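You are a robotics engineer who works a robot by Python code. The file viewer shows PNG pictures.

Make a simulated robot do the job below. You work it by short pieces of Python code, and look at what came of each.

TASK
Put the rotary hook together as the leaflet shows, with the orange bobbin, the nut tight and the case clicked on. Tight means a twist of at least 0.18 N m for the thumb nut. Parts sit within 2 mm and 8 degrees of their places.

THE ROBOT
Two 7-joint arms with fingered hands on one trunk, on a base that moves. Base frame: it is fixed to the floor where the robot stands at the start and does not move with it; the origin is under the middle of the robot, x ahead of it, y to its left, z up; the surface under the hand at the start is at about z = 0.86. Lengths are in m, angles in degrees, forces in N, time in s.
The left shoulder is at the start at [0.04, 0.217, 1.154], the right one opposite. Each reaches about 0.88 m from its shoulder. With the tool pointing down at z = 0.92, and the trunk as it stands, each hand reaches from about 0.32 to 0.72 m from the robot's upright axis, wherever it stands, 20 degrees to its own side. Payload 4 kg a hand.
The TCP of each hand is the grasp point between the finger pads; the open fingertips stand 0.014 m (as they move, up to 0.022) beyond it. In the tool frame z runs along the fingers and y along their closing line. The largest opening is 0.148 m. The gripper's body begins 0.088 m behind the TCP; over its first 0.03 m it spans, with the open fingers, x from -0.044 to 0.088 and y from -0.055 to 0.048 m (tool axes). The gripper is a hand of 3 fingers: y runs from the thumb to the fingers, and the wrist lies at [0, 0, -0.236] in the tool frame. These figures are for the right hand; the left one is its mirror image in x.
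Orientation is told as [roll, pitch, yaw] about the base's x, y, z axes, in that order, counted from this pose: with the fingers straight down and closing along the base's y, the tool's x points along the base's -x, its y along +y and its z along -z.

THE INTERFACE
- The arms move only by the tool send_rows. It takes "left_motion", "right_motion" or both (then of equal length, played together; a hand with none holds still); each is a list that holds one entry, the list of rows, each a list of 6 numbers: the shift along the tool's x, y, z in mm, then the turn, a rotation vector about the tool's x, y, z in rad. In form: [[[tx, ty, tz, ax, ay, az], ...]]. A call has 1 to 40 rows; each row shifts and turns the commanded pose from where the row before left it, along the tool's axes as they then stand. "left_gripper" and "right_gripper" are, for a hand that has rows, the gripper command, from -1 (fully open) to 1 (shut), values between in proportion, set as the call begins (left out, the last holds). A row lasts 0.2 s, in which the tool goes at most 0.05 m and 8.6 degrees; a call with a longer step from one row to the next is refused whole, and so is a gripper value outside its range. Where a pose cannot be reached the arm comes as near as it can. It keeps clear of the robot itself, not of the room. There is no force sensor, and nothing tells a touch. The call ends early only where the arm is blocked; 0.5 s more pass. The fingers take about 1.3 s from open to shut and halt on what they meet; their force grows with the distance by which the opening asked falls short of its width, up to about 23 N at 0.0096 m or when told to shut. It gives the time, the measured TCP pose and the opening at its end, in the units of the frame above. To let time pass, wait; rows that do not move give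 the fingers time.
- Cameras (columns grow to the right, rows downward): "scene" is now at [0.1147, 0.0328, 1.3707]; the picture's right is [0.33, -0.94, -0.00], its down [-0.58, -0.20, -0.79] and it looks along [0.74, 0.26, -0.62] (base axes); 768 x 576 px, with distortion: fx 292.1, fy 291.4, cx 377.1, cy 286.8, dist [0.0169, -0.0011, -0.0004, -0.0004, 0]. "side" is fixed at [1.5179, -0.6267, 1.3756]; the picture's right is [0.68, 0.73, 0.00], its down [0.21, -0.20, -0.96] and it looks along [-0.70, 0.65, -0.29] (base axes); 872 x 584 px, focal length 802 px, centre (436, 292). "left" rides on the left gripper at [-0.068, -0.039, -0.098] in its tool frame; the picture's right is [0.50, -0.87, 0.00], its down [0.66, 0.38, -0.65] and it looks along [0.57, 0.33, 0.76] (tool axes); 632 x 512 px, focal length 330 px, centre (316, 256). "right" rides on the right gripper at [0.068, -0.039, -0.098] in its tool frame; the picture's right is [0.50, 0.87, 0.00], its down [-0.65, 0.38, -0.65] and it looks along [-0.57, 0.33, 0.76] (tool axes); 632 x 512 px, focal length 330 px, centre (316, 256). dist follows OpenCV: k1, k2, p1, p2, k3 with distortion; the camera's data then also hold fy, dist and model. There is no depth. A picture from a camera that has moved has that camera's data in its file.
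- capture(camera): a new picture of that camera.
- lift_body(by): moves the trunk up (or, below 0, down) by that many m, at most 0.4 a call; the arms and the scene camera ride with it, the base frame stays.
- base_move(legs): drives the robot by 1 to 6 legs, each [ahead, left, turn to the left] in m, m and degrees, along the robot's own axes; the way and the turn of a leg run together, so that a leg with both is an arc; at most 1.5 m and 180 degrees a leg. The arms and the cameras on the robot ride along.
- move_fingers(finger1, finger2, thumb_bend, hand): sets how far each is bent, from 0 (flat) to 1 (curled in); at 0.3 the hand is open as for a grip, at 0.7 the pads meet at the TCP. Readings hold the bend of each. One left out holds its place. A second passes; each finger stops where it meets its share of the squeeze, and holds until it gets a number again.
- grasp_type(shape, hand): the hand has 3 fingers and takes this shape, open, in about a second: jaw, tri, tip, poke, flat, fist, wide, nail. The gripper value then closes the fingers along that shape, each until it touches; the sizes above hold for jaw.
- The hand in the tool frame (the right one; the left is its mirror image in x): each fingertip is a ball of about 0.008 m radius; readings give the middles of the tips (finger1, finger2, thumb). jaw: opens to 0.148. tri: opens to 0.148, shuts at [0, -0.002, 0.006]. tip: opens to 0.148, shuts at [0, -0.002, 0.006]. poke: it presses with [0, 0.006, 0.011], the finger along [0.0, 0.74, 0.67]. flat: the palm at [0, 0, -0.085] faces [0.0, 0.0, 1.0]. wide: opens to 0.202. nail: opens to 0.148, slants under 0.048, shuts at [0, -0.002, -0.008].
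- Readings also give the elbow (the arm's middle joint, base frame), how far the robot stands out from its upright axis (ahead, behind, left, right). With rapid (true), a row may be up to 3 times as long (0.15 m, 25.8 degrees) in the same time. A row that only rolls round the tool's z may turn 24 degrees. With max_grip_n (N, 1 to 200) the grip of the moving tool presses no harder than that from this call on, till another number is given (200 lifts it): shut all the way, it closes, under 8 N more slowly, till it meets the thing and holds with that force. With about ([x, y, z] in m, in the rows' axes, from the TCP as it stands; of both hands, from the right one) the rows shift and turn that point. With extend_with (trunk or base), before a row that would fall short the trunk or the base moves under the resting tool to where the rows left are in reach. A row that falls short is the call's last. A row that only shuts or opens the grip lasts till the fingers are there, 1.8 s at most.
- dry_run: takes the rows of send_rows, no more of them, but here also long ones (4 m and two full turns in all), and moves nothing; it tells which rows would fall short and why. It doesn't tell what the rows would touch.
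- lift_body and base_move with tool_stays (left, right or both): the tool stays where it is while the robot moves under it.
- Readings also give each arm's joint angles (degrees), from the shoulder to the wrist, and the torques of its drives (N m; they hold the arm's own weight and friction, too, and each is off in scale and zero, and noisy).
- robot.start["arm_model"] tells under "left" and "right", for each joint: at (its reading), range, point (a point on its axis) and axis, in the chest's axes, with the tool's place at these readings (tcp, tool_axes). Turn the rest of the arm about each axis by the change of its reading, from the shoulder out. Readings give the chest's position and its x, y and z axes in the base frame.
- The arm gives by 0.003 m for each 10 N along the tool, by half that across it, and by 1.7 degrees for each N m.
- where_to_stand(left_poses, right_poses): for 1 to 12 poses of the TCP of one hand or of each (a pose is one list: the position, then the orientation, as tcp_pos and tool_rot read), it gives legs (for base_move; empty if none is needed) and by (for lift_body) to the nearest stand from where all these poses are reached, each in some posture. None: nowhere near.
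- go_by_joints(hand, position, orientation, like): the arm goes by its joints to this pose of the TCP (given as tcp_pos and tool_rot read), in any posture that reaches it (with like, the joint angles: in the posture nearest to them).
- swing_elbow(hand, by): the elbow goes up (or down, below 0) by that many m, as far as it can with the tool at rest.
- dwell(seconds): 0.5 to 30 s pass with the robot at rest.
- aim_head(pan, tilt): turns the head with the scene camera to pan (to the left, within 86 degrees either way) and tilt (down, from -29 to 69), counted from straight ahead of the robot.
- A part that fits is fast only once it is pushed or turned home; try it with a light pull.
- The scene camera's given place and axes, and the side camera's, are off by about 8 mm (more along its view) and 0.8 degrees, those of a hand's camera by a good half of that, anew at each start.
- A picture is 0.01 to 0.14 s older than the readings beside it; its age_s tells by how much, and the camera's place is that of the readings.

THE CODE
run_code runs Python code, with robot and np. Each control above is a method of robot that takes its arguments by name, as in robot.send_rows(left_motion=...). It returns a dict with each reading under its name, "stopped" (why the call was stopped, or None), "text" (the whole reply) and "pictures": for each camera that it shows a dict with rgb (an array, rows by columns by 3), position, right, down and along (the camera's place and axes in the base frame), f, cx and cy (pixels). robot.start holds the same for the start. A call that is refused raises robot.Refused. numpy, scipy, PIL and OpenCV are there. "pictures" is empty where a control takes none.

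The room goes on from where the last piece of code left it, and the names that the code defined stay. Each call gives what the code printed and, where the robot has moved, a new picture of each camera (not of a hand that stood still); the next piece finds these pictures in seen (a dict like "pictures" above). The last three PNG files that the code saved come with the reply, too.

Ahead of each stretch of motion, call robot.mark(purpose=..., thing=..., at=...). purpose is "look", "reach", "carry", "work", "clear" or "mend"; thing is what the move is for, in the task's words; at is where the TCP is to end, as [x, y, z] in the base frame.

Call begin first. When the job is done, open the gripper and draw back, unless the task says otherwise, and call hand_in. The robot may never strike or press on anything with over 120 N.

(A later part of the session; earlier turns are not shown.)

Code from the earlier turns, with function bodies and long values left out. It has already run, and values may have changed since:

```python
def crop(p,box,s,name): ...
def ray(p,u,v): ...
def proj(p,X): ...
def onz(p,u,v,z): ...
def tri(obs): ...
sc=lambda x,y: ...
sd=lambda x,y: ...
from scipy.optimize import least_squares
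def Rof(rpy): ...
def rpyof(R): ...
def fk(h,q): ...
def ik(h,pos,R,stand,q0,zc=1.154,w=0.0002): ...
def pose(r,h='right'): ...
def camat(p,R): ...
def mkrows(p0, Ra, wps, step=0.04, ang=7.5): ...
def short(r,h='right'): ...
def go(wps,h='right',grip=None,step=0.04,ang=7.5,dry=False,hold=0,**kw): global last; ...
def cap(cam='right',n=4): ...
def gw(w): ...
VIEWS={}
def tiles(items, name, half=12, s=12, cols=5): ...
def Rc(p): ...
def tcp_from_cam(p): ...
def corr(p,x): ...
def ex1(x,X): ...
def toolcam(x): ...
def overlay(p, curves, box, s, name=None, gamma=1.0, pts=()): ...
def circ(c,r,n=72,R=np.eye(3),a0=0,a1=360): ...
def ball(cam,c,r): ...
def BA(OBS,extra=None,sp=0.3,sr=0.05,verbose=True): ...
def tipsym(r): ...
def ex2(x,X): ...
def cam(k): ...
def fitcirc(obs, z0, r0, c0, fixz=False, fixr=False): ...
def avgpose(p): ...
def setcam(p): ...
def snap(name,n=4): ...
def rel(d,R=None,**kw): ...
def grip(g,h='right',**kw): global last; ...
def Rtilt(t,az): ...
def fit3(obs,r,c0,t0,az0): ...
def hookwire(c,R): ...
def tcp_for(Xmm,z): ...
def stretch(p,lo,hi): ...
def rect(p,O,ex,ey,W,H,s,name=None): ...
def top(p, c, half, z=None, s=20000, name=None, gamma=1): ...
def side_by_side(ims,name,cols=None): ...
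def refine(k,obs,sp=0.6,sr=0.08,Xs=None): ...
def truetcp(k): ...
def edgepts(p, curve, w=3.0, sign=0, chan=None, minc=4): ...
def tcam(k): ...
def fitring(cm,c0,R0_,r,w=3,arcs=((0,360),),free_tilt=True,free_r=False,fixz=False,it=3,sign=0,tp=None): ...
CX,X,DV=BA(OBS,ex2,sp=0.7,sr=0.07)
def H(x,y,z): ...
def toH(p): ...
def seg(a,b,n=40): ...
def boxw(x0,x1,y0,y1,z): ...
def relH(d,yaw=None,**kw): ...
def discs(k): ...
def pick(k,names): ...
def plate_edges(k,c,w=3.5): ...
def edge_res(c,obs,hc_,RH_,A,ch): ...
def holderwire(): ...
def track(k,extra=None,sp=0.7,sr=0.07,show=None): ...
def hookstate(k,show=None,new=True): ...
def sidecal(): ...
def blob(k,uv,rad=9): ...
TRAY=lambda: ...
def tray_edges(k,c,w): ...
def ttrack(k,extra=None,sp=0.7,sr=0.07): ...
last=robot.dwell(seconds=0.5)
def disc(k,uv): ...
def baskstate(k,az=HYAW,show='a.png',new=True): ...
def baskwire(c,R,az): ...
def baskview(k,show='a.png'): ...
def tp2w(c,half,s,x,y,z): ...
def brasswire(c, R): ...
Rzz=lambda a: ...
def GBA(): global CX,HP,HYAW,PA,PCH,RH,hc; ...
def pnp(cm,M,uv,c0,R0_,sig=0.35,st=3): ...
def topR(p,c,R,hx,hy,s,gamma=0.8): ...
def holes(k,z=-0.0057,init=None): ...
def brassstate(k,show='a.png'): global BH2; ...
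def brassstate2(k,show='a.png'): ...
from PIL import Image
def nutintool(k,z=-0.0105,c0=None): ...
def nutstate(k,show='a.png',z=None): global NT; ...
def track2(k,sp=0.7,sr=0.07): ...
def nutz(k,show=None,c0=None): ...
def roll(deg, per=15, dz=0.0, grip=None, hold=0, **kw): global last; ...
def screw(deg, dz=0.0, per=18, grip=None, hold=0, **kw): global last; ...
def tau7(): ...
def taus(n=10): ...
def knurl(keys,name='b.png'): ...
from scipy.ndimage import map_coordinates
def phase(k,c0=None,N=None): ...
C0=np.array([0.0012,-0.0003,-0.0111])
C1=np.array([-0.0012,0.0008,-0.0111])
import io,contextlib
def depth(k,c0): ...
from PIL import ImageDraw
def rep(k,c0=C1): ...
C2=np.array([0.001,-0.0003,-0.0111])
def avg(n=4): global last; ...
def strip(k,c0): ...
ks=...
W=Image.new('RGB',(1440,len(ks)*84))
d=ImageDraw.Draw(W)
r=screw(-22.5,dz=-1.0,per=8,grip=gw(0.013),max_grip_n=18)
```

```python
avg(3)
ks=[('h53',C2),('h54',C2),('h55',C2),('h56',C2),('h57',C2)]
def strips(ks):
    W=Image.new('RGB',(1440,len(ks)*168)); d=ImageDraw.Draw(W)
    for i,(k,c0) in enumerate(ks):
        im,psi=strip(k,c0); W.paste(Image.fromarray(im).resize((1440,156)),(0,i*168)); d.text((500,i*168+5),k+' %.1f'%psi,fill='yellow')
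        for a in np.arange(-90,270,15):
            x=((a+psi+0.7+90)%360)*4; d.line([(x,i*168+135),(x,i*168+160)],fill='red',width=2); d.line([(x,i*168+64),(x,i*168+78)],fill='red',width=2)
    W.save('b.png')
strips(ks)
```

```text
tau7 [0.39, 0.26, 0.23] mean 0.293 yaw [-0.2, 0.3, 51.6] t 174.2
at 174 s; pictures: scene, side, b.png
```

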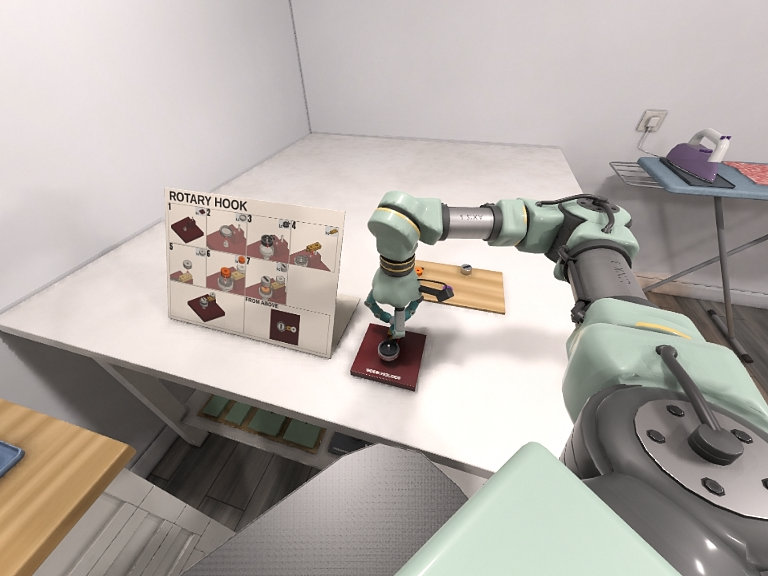

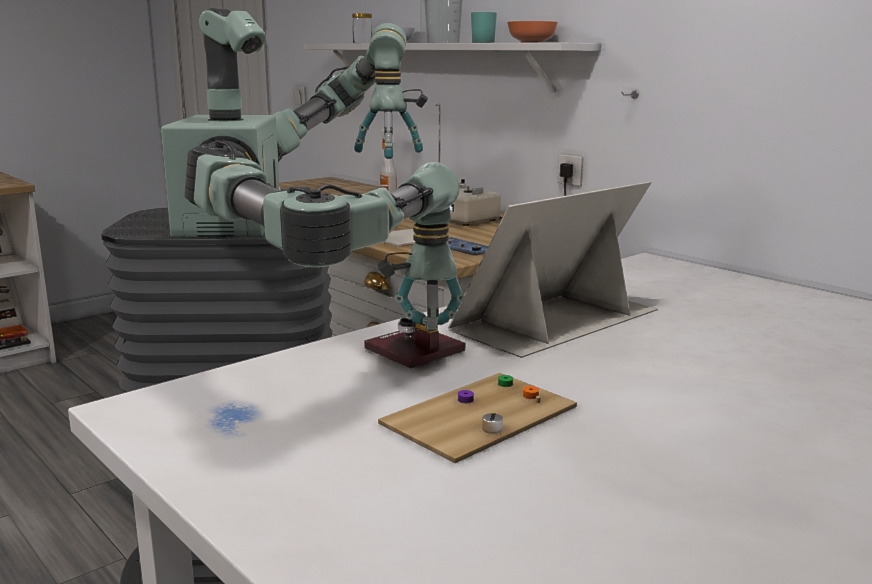

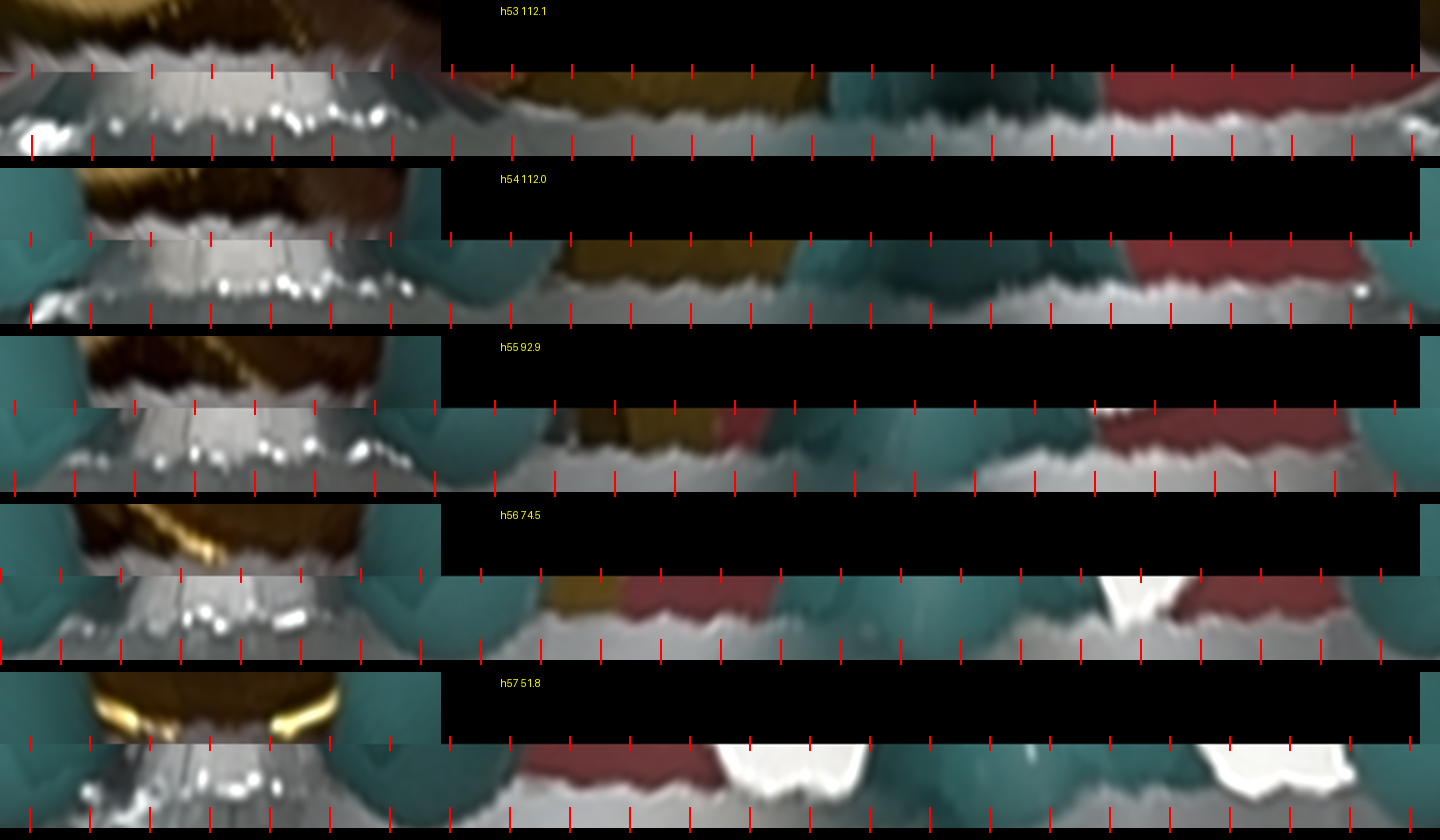

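```python
from scipy.ndimage import gaussian_filter1d
def wphase(k,c0):
    tc=tcam(k)
    with contextlib.redirect_stdout(io.StringIO()):
        c,_,rr,pts=fitring(tc,c0,np.eye(3),0.0033,w=3,free_tilt=False,free_r=True,fixz=True)
    t,R=truetcp(k); psi=rpyof(R)[2]; o=tc['position']; zt=(R.T@(H(41.07,0,54.15)-t))[2]; c=o+(c-o)*(zt-o[2])/(c[2]-o[2])
    g=VIEWS[k]['rgb'].astype(float); rs=np.arange(11.6,14.0,0.04)/1000; out=[]
    for a0,a1 in((55,100),(205,250)):
        an=np.radians(np.arange(a0,a1,0.5)); E=[]
        for a in an:
            uv=proj(tc,c+np.outer(rs,[np.cos(a),np.sin(a),0]))
            col=np.stack([map_coordinates(g[:,:,j],[uv[:,1]-0.5,uv[:,0]-0.5],order=3) for j in range(3)],1)
            d=np.linalg.norm(np.gradient(col,axis=0),axis=1); w=np.maximum(d-0.5*d.max(),0); E.append((w*rs).sum()/w.sum()*1000)
        E=np.array(E); A=np.c_[np.cos(24*an),np.sin(24*an),np.ones(len(an)),an-an.mean()]
        s=least_squares(lambda x:(A@x-E)/0.08,np.r_[0,0,12.7,0],loss='cauchy').x
        out.append((round((np.degrees(np.arctan2(s[1],s[0]))/24-psi)%15,1),round(np.hypot(s[0],s[1]),2)))
    return [(float(a),float(b)) for a,b in out]
snap('h58',3)
with contextlib.redirect_stdout(io.StringIO()): nutz('h58','a.png',c0=C2); nutz('h43',c0=C2*[0,0,1])
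for k,c0 in [('h44',C0),('h45_0',C0),('h45_1',C0),('h46_0',C0),('h46_1',C0),('h47',C1),('h49',C1),('h50',C1),('h51',np.array([-0.0016,0.002,-0.0111])),('h52',np.array([-0.0026,0.002,-0.0111])),('h53',C2),('h54',C2),('h55',C2),('h56',C2),('h57',C2),('h58',C2)]:
    try: 
        if k not in DV:
            with contextlib.redirect_stdout(io.StringIO()): track(k)
        print(k,wphase(k,c0))
    except Exception as e: print(k,e)
print(last['right_fingertips'],last['right_grip_width'])
```

```text
h58 est [0.5478 0.2733 0.9192] [-0.21  0.32 51.64]
h44 [(7.2, 0.12), (7.7, 0.21)]
h45_0 [(5.7, 0.21), (7.2, 0.21)]
h45_1 [(4.7, 0.16), (6.3, 0.17)]
h46_0 [(10.2, 0.17), (12.8, 0.22)]
h46_1 [(0.5, 0.19), (2.9, 0.17)]
h47 [(14.5, 0.18), (1.5, 0.18)]
h49 [(14.8, 0.18), (1.1, 0.18)]
h50 [(14.4, 0.21), (2.0, 0.15)]
h51 [(14.5, 0.17), (2.5, 0.19)]
h52 [(0.3, 0.16), (2.0, 0.17)]
h53 [(14.6, 0.17), (2.2, 0.12)]
h54 [(14.9, 0.19), (2.7, 0.13)]
h55 [(0.5, 0.16), (2.7, 0.19)]
h56 [(1.9, 0.19), (4.4, 0.22)]
h57 [(12.7, 0.18), (0.1, 0.21)]
h58 [(12.7, 0.22), (14.1, 0.21)]
[[0.0132, 0.0119, -0.0098], [-0.0159, 0.0074, -0.0102], [0.0, -0.0181, -0.0102]] 0.0216
at 174 s; pictures: a.png
```

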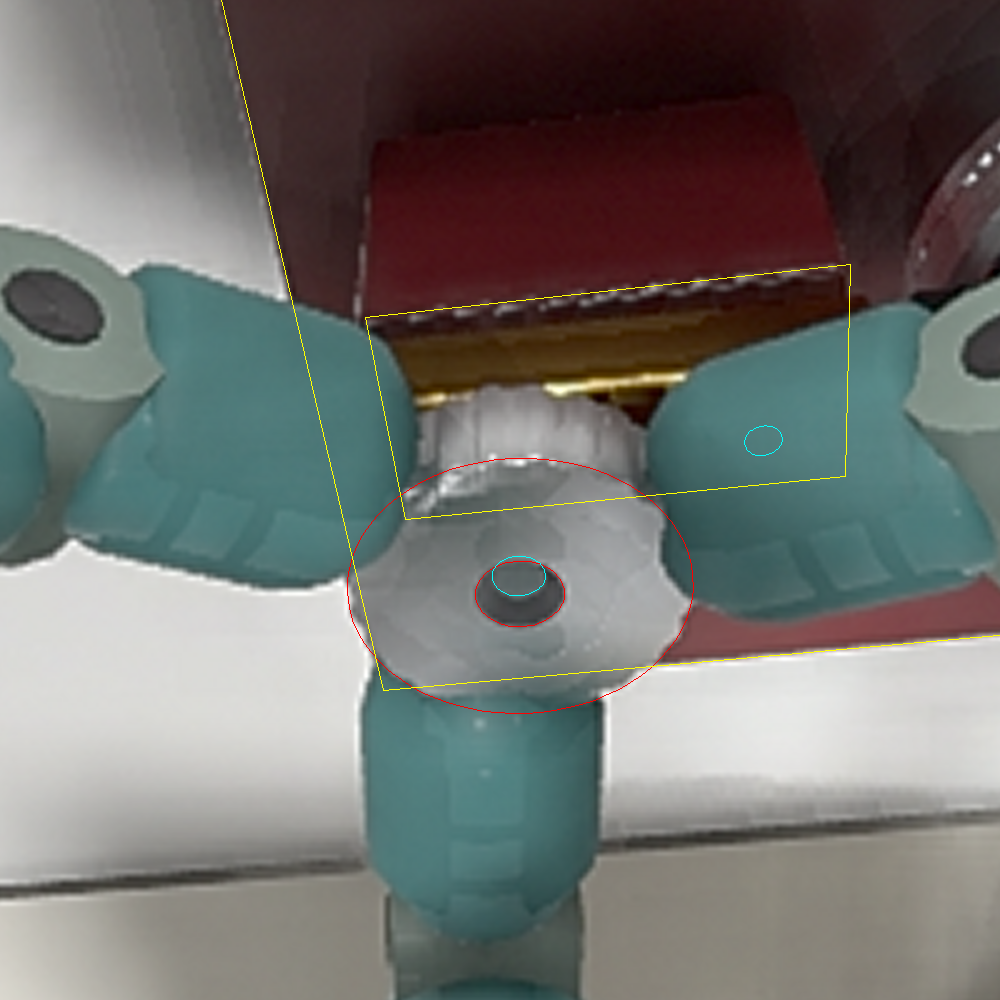

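```python
r=screw(-22.5,dz=-0.3,per=8,grip=gw(0.012),max_grip_n=21)
rep('h59',C2); print(r['right_fingertips'],wphase('h59',C2))
```

```text
t 175.6 stopped None tcp [0.5472, 0.2735, 0.9183] [-0.2, 0.2, 29.4] w 0.0228 bend [0.71, 0.71, 0.57]
  cmd [0.5493 0.2734 0.9201] [ 0.  0. 29.] q [77.9, 61.4, -76.1, 120.5, -133.1, 118.0, 129.5] tau [11.32, 0.37, 3.39, 0.15, 0.28, -0.02, 0.3]
  tips [[0.0164, 0.0093, -0.0091], [-0.0129, 0.0106, -0.0097], [0.0, -0.0181, -0.0102]] chest [0.0534, 0.1544, 1.1649]
  turn left [70.0, -310.0]
h59 est [0.5474 0.2732 0.9185] [-0.19  0.2  29.31]
h59 lag 0.31 tau7 0.3 phase (np.float64(0.142), np.float64(14.0)) world phase 14.7 nut z 54.30 in tool [  0.11  -0.1  -10.76] cmd-tcp [ 2.16 -0.28  0.65] dv [ 0.59  1.01 -0.5   0.05 -0.05 -0.04]
   tips az [ 30.  140.6 -90.4] r [18.8 16.8 18. ] z [1.7 1.1 0.6]
[[0.0164, 0.0093, -0.0091], [-0.0129, 0.0106, -0.0097], [0.0, -0.0181, -0.0102]] [(11.7, 0.17), (14.9, 0.21)]
at 176 s; pictures: scene, right, side, a.png
```

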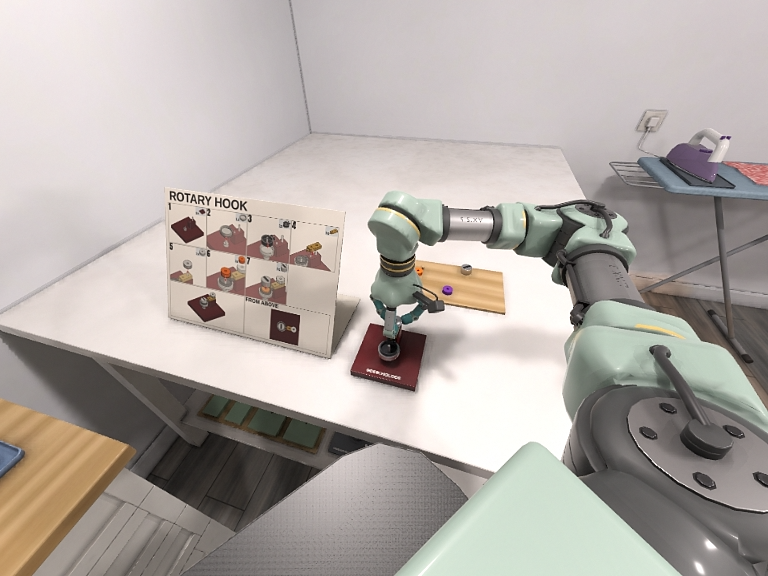

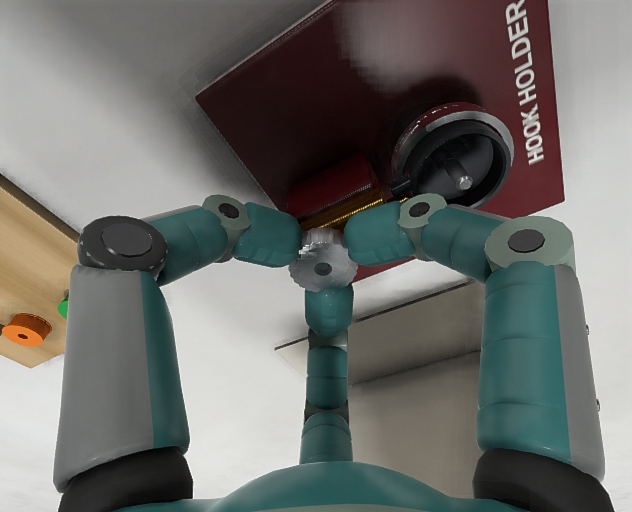

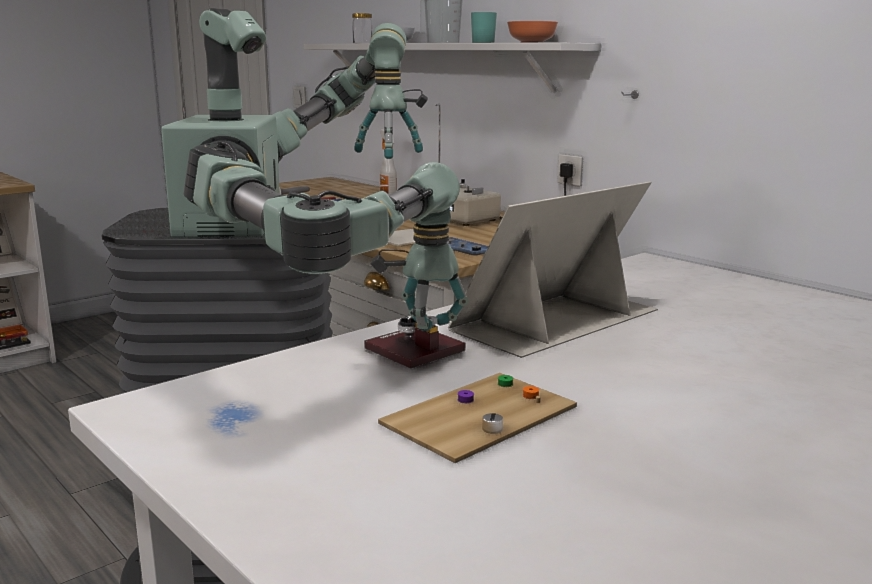

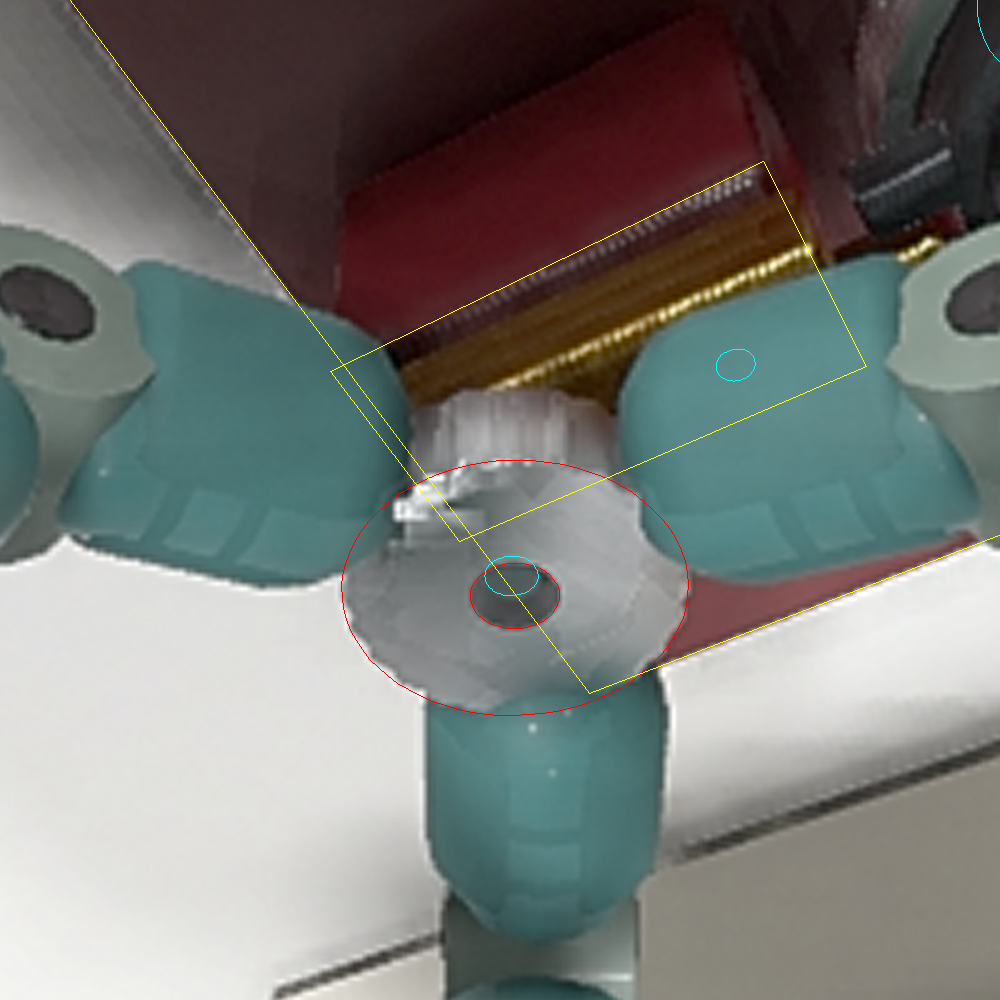

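```python
r=screw(-18,per=8)
rep('h60',C2); print(r['right_fingertips'],wphase('h60',C2))
```

```text
t 177.0 stopped None tcp [0.5467, 0.2738, 0.9189] [-0.4, 0.3, 11.4] w 0.0221 bend [0.71, 0.71, 0.57]
  cmd [0.5493 0.2734 0.9201] [ 0.  0. 11.] q [75.5, 61.0, -72.9, 120.4, -134.8, 120.5, 146.0] tau [11.06, 1.46, 3.39, -0.03, 0.42, 0.36, 0.33]
  tips [[0.0155, 0.0072, -0.0101], [-0.0135, 0.0098, -0.01], [0.0, -0.0181, -0.0102]] chest [0.0532, 0.1553, 1.1649]
  turn left [50.0, -330.0]
h60 est [0.5465 0.2737 0.9191] [-0.34  0.3  11.38]
h60 lag 0.29 tau7 0.33 phase (np.float64(0.138), np.float64(9.3)) world phase 13.0 nut z 54.11 in tool [ -0.41  -0.58 -10.78] cmd-tcp [ 2.75 -0.69  0.87] dv [ 0.67  0.37  0.08 -0.01 -0.17 -0.03]
   tips az [ 26.1 141.6 -88.7] r [17.7 16.7 17.5] z [0.7 0.8 0.6]
[[0.0155, 0.0072, -0.0101], [-0.0135, 0.0098, -0.01], [0.0, -0.0181, -0.0102]] [(12.4, 0.2), (14.2, 0.18)]
at 177 s; pictures: scene, right, side, a.png
```

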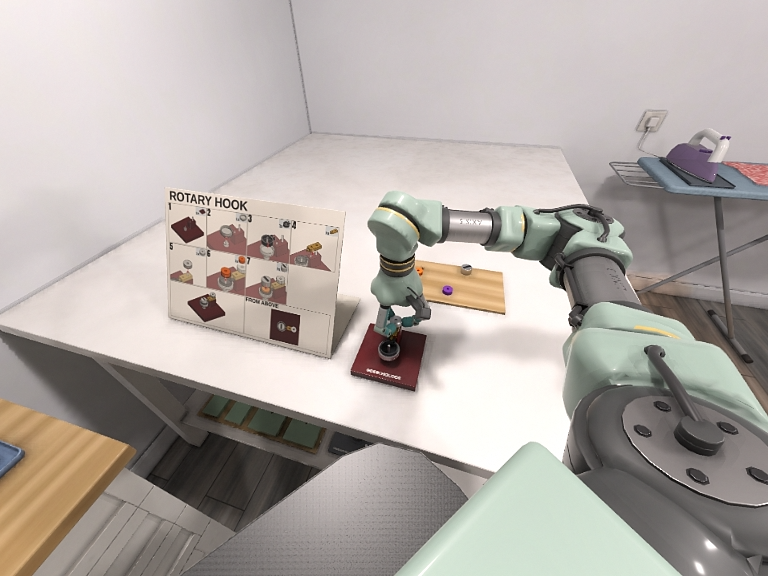

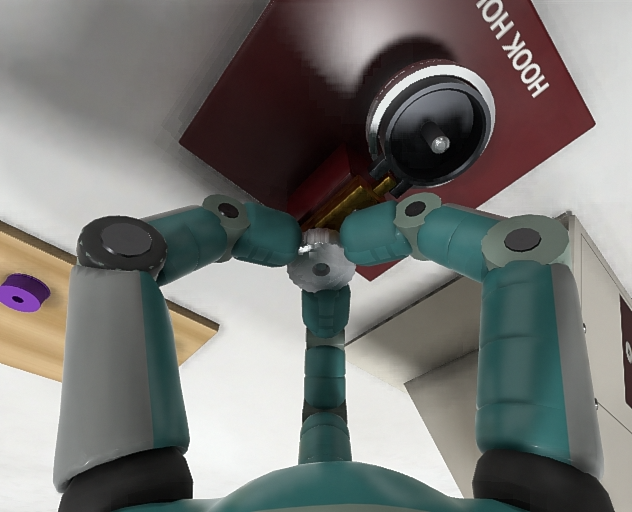

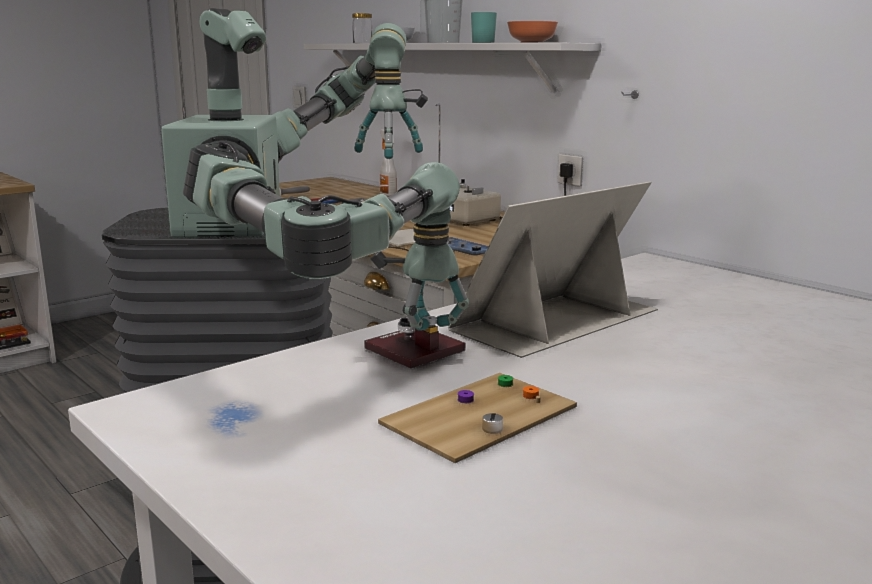

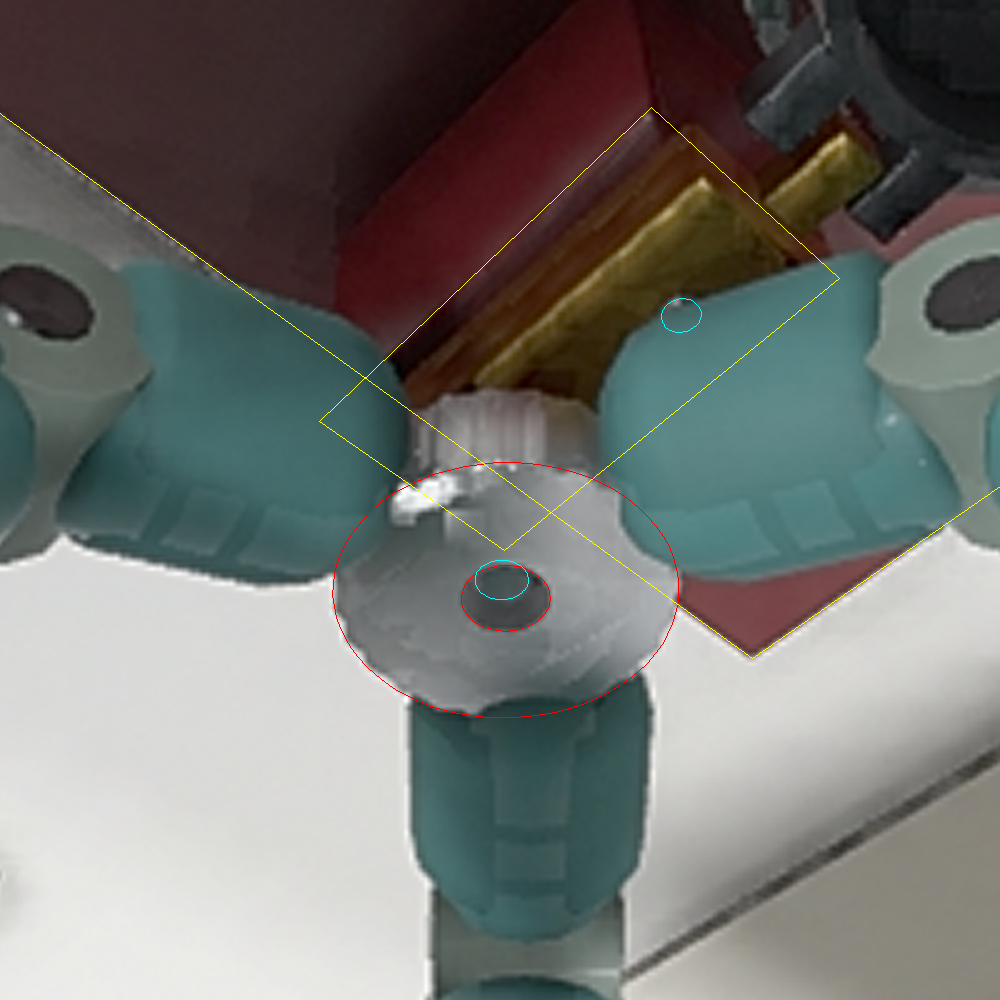

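```python
robot.mark(purpose='clear',thing='thumb nut',at=[float(x) for x in H(41,0,78)])
r=grip(gw(0.035),max_grip_n=8)
r=rel([0.002,0,0.034],R=Rof([0,0,6]),step=0.017)
snap('h61',3); nutz('h61','a.png',c0=np.array([0,0,0.0225])); print(wphase('h61',np.array([0,0,0.0225])))
overlay(cam('h61'),holderwire(),(270,30,470,230),5,'a.png',0.6)
print(X.keys(), X.get('case'))
```

```text
t 178.2 stopped None tcp [0.5462, 0.272, 0.9184] [-0.4, 0.3, 11.1] w 0.0331 bend [0.66, 0.65, 0.54]
  cmd [0.5493 0.2734 0.9201] [ 0.  0. 11.] q [75.3, 61.1, -72.8, 120.5, -134.9, 120.4, 146.3] tau [11.27, 1.99, 3.96, 0.31, 0.21, -0.08, 0.15]
  tips [[0.0215, 0.0123, -0.0086], [-0.0228, 0.0129, -0.0084], [-0.0002, -0.0247, -0.0076]] chest [0.0531, 0.1549, 1.1649]
t 179.3 stopped None tcp [0.5477, 0.2736, 0.9524] [-0.3, 0.0, 5.9] w 0.033 bend [0.65, 0.65, 0.54]
  cmd [0.5513 0.2734 0.9541] [0. 0. 6.] q [79.7, 60.9, -71.6, 120.2, -134.0, 125.7, 148.5] tau [11.8, 1.42, 3.97, -0.3, 0.23, 0.01, 0.18]
  tips [[0.0215, 0.0123, -0.0086], [-0.0228, 0.0129, -0.0084], [-0.0002, -0.0247, -0.0076]] chest [0.0531, 0.155, 1.1649]
h61 est [0.5481 0.2736 0.9522] [-0.33  0.02  5.93]
h61 dv [-0.53  0.37 -0.06 -0.01  0.   -0.07] n [23, 40, 29, 22] cost 2.6 tcpH [42.38 -0.21 76.61] rpy [-0.37 -0.01  5.99]
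   +cup 38 dv [-0.12  0.3  -0.17 -0.03 -0.09 -0.1 ] cost 6.2 tcpH [42.2  -0.11 76.68] [-0.44 -0.07  5.95]
ring c [ 1.28  0.66 22.5 ] tilt [-0. -0.] r 3.33 n 91 mad 0.051000000000000004
  ==> nut top on axis [40.89  0.21 54.18] in tool [ 1.28  0.65 22.49] cmd-tcp [2.87 0.05 1.52]
[(12.7, 0.18), (13.1, 0.19)]
dict_keys(['bpin', 'green', 'hA', 'hB', 'hC', 'hD', 'nut', 'orange', 'peg', 'pin', 'purple', 'shaft', 'stud', 'tA', 'tB', 'tC', 'tD', 'bFR', 'bFL', 'bBR', 'bBL', 'bh1', 'bh2']) None
at 179 s; pictures: scene, right, side, a.png
```

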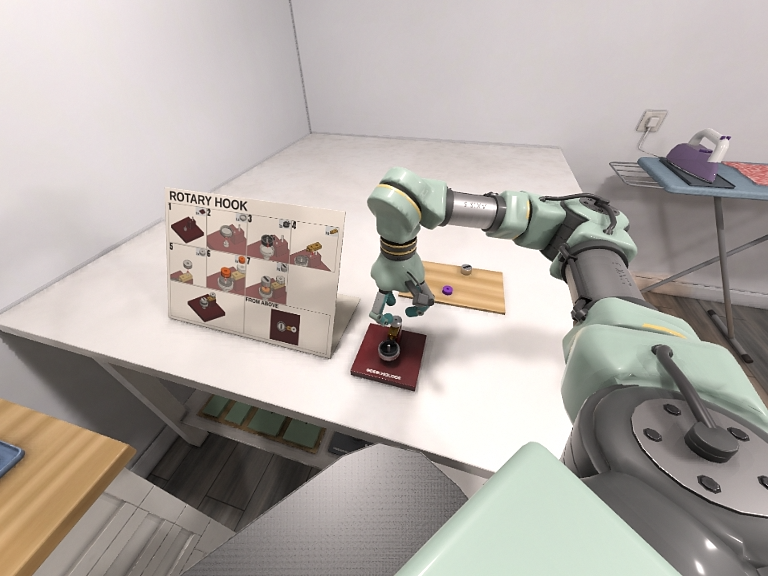

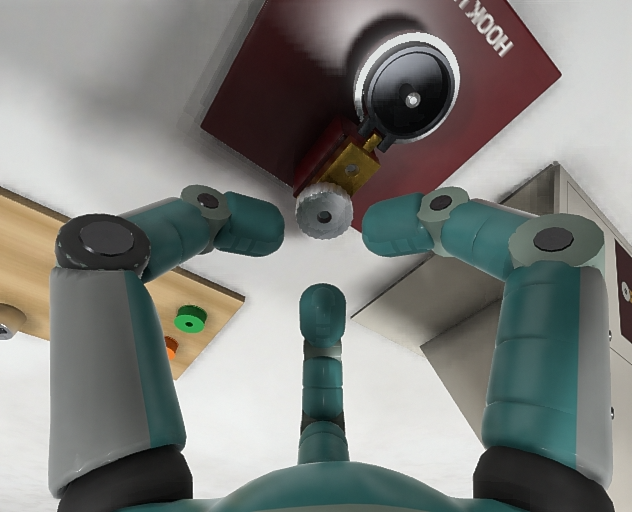

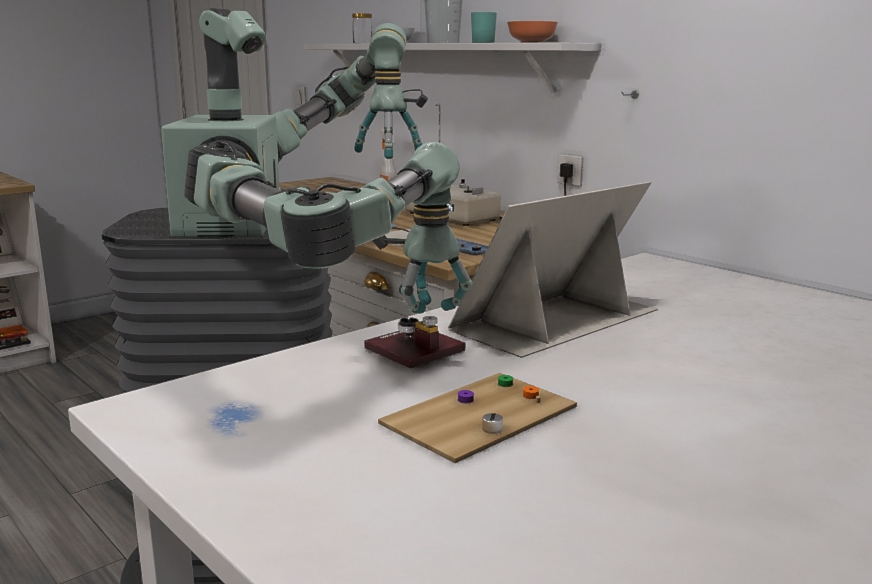

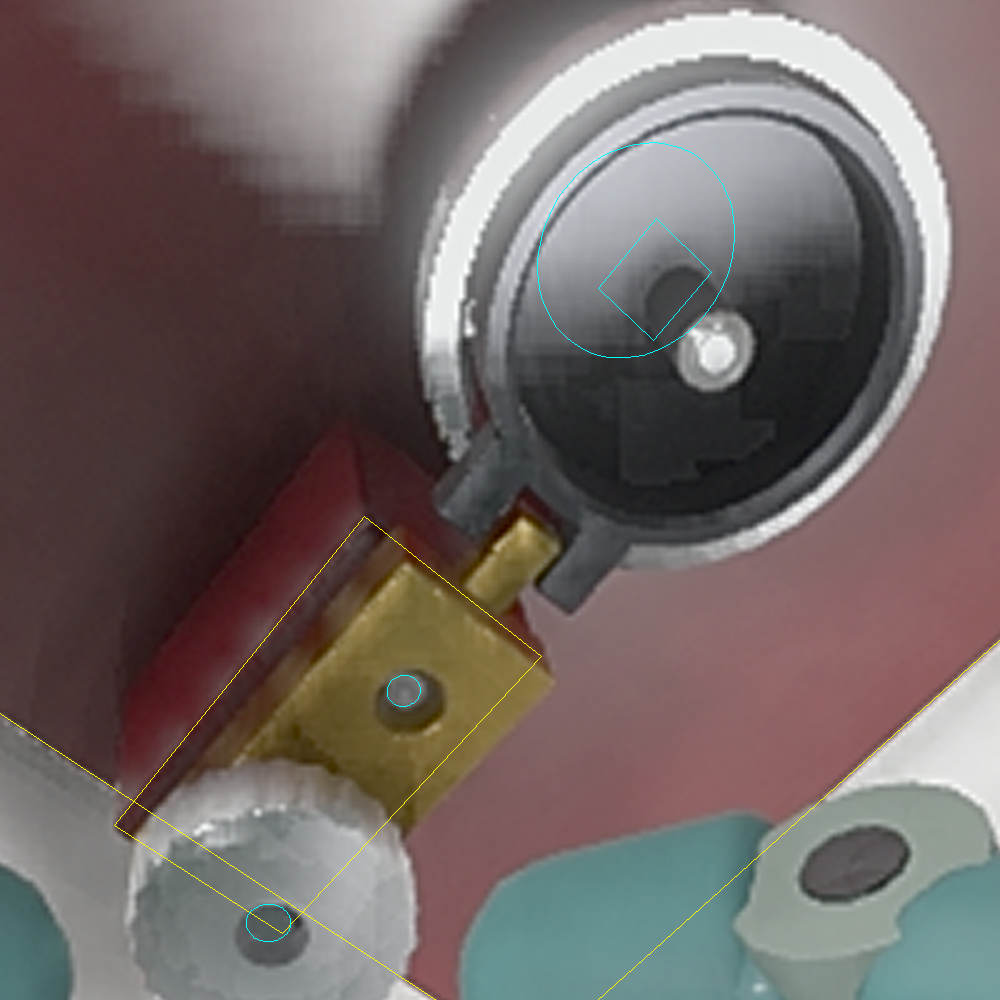

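```python
ims=[top(cam(k),[0.825,0.137,0.884],0.024,s=10000) for k in ['t22','t23','t25','t4','t6','t13']]
W=Image.new('RGB',(1440,960))
for i,im in enumerate(ims): W.paste(im,(480*(i%3),480*(i//3)))
W.save('a.png')
ims=[]
for k in ['t1','t4','t5','t6','t9','t11']:
    uv=proj(cam(k),X['orange']+[0.008,-0.004,-0.003])[0]; print(k,uv.round(0))
    ims.append(Image.fromarray(np.clip(VIEWS[k]['rgb'],0,255).astype(np.uint8)).crop((int(uv[0])-60,int(uv[1])-60,int(uv[0])+60,int(uv[1])+60)).resize((480,480),Image.BICUBIC))
W=Image.new('RGB',(1440,960))
for i,im in enumerate(ims): W.paste(im,(480*(i%3),480*(i//3)))
W.save('b.png')
Image.fromarray(np.clip(VIEWS['leaf']['rgb'],0,255).astype(np.uint8)).resize((1264,1024),Image.BICUBIC).save('c.png')
```

```text
t1 [401. 237.]
t4 [379. 206.]
t5 [299. 228.]
t6 [348. 230.]
t9 [412. 279.]
t11 [293. 338.]
at 179 s; pictures: a.png, b.png, c.png
```

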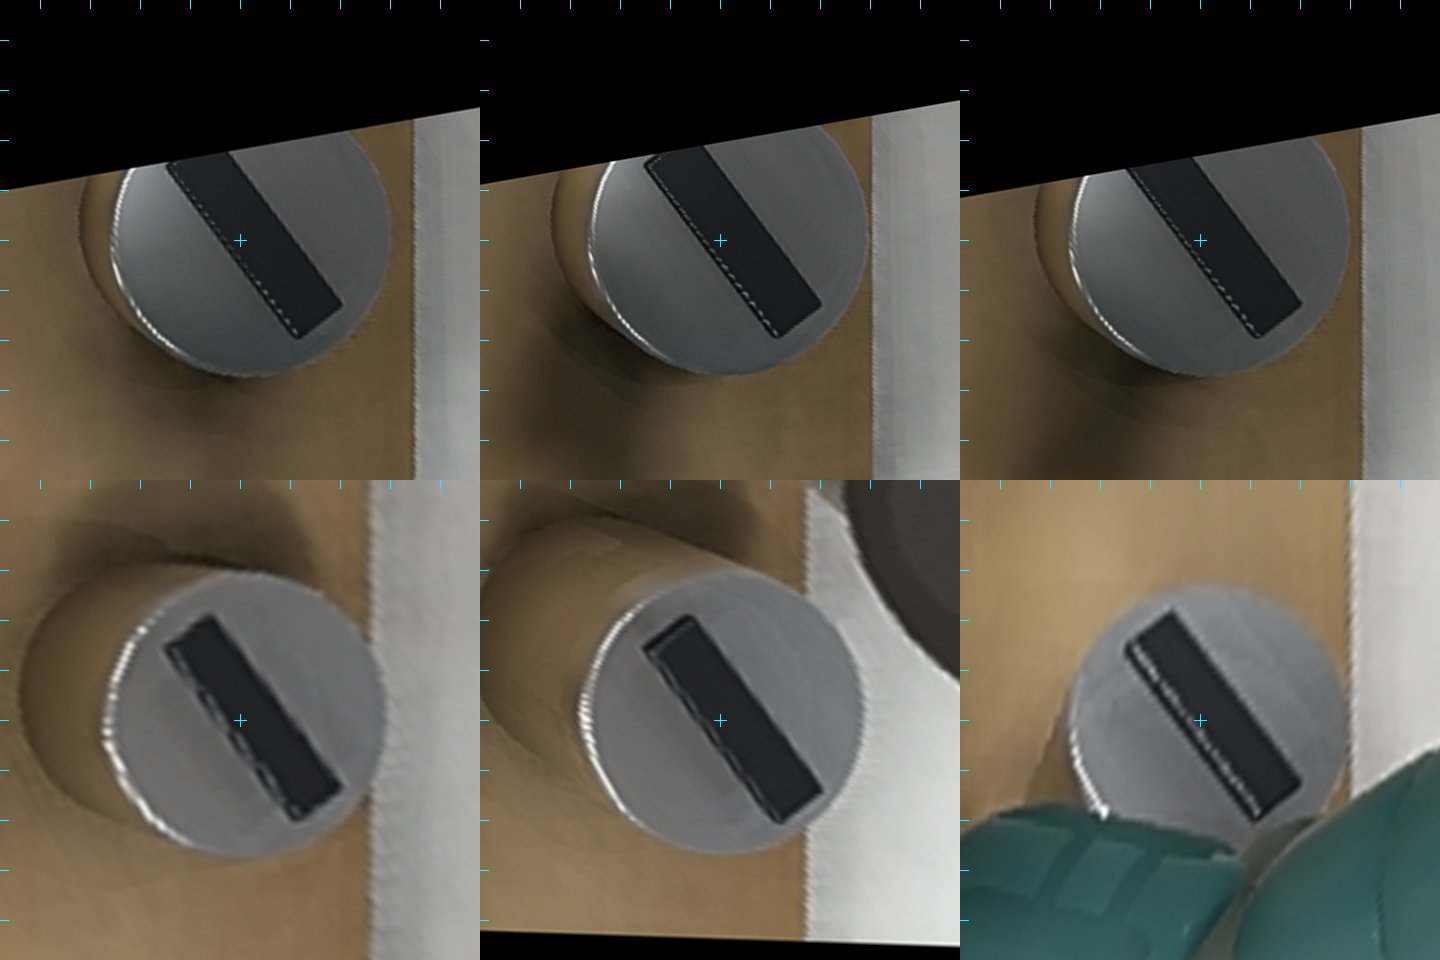

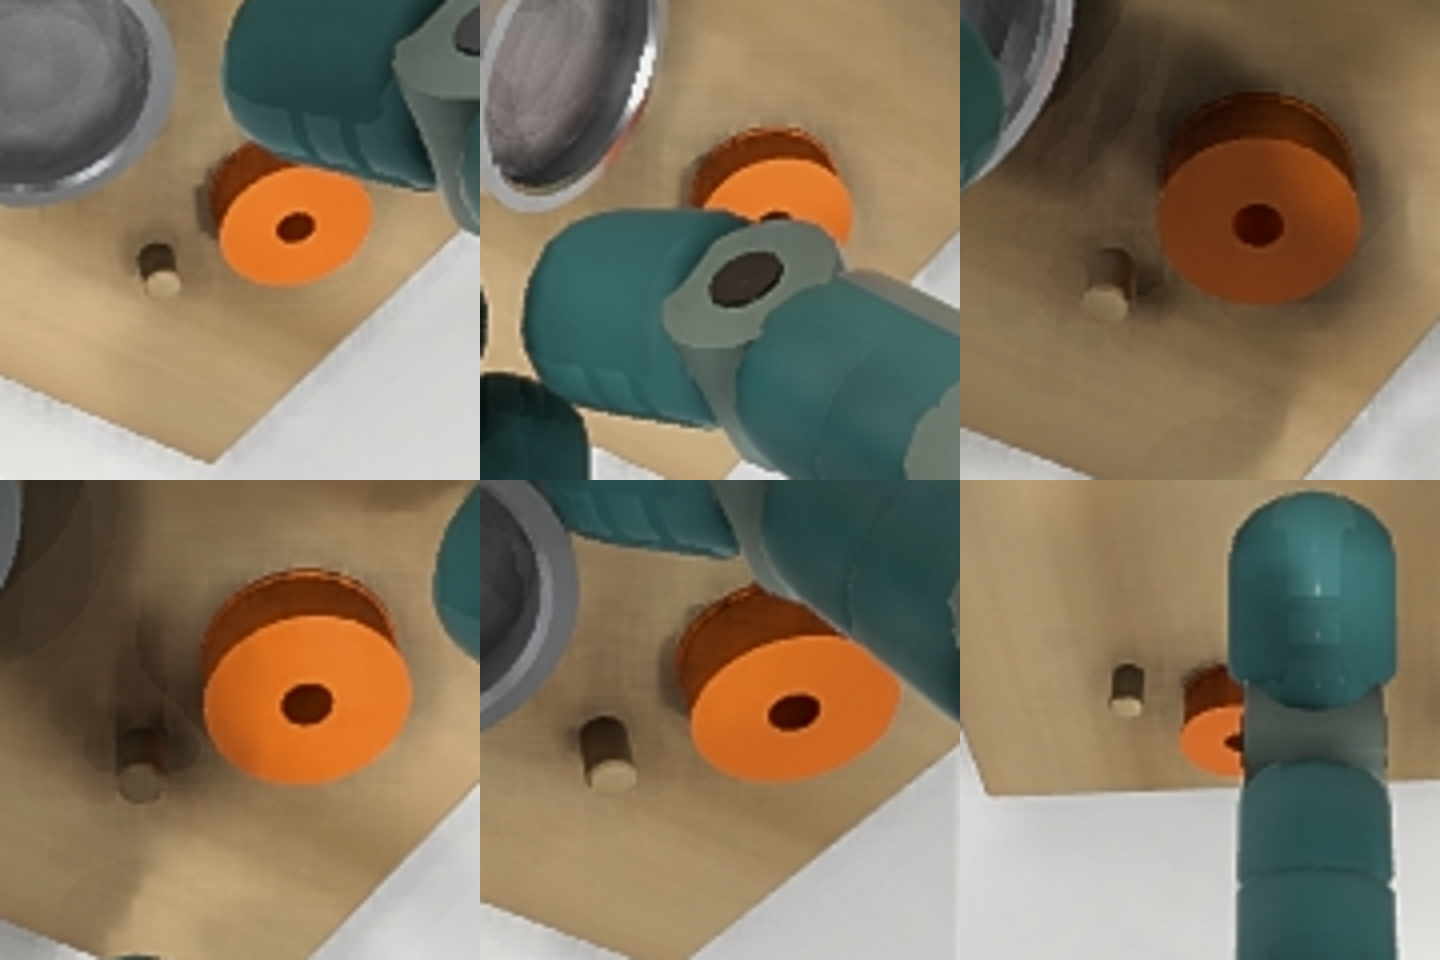

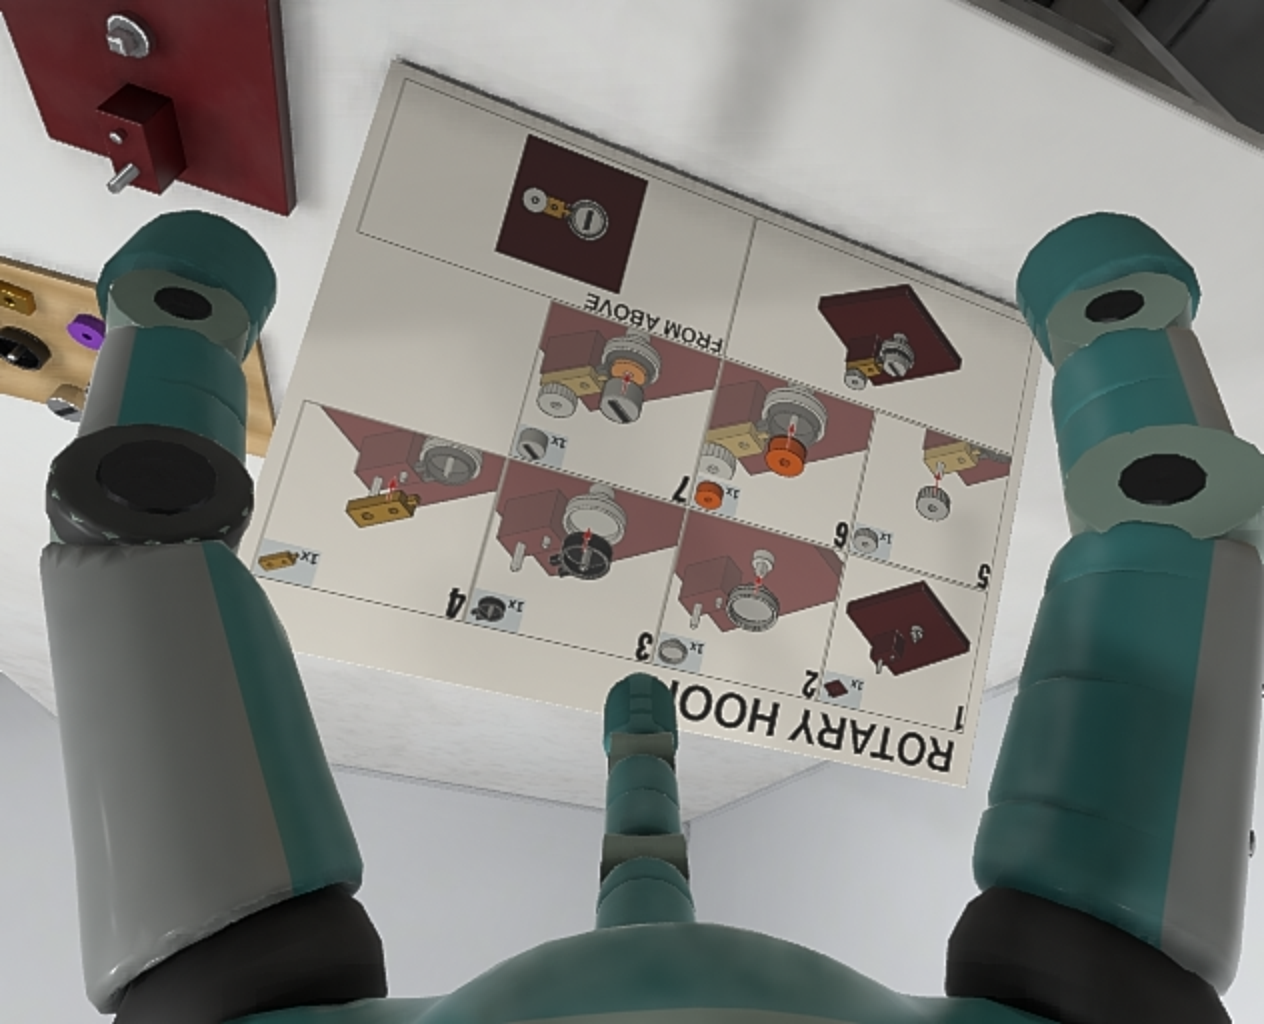

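```python
B=np.r_[X['orange'][:2],0.868]; print(X['orange'],X['peg'],X['green'])
robot.mark(purpose='reach',thing='orange bobbin',at=[float(x) for x in B])
R=Rof([0,0,-5])
wps=[(np.array([0.65,0.27,0.955]),Rof([0,0,1])),(np.array([0.765,0.265,0.932]),Rof([0,0,-4])),(B+[0.0026,-0.0004,0.028],R,0.025)]
go(wps,dry=True)
r=go(wps)
snap('t26',4); t,Rt=ttrack('t26')
c,_,rr,pts=fitring(cam('t26'),X['orange'],np.eye(3),0.0034,w=3,free_tilt=False,free_r=True,fixz=True)
c2,_,rr2,pts=fitring(cam('t26'),X['orange'],np.eye(3),0.013,w=3,free_tilt=False,free_r=True,fixz=True)
overlay(cam('t26'),[(circ(c2,rr2),'red'),(circ(c,rr),'red')],(230,130,410,310),5.5,'a.png',0.8)
```

```text
[0.7884 0.2642 0.8763] [0.8114 0.2539 0.8738] [0.7313 0.269  0.8761]
8 every row is in reach
right fingertips at the last pose, as now bent (base frame): [[0.768, 0.278, 0.902], [0.812, 0.275, 0.902], [0.786, 0.239, 0.902]]
t 182.2 stopped None tcp [0.7892, 0.2644, 0.8922] [-0.3, 0.1, -4.9] w 0.033 bend [0.65, 0.65, 0.54]
  cmd [0.791  0.2638 0.896 ] [ 0.  0. -5.] q [79.3, 54.0, -76.0, 60.8, -134.5, 111.7, 114.8] tau [14.28, 1.75, 3.54, 0.57, 0.12, -0.02, 0.17]
  tips [[0.0215, 0.0123, -0.0086], [-0.0228, 0.0129, -0.0084], [-0.0002, -0.0247, -0.0076]] chest [0.0537, 0.1552, 1.1649]
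t26 est [0.789  0.2642 0.8921] [-0.26  0.08 -4.93]
t26 dv [ 0.32  0.71 -0.37 -0.01  0.02  0.04] n [49, 26] 1 cost 2.0 tcp [789.12 264.69 892.9 ] rpy [-0.22  0.09 -4.94] cmd-tcp [ 1.88 -0.87  3.1 ]
ring c [788.37 264.47 876.26] tilt [ 0. -0.] r 3.2 n 91 mad 0.049
ring c [788.35 264.46 876.26] tilt [-0.  0.] r 12.67 n 90 mad 0.051000000000000004
at 182 s; pictures: scene, right, side, a.png
```

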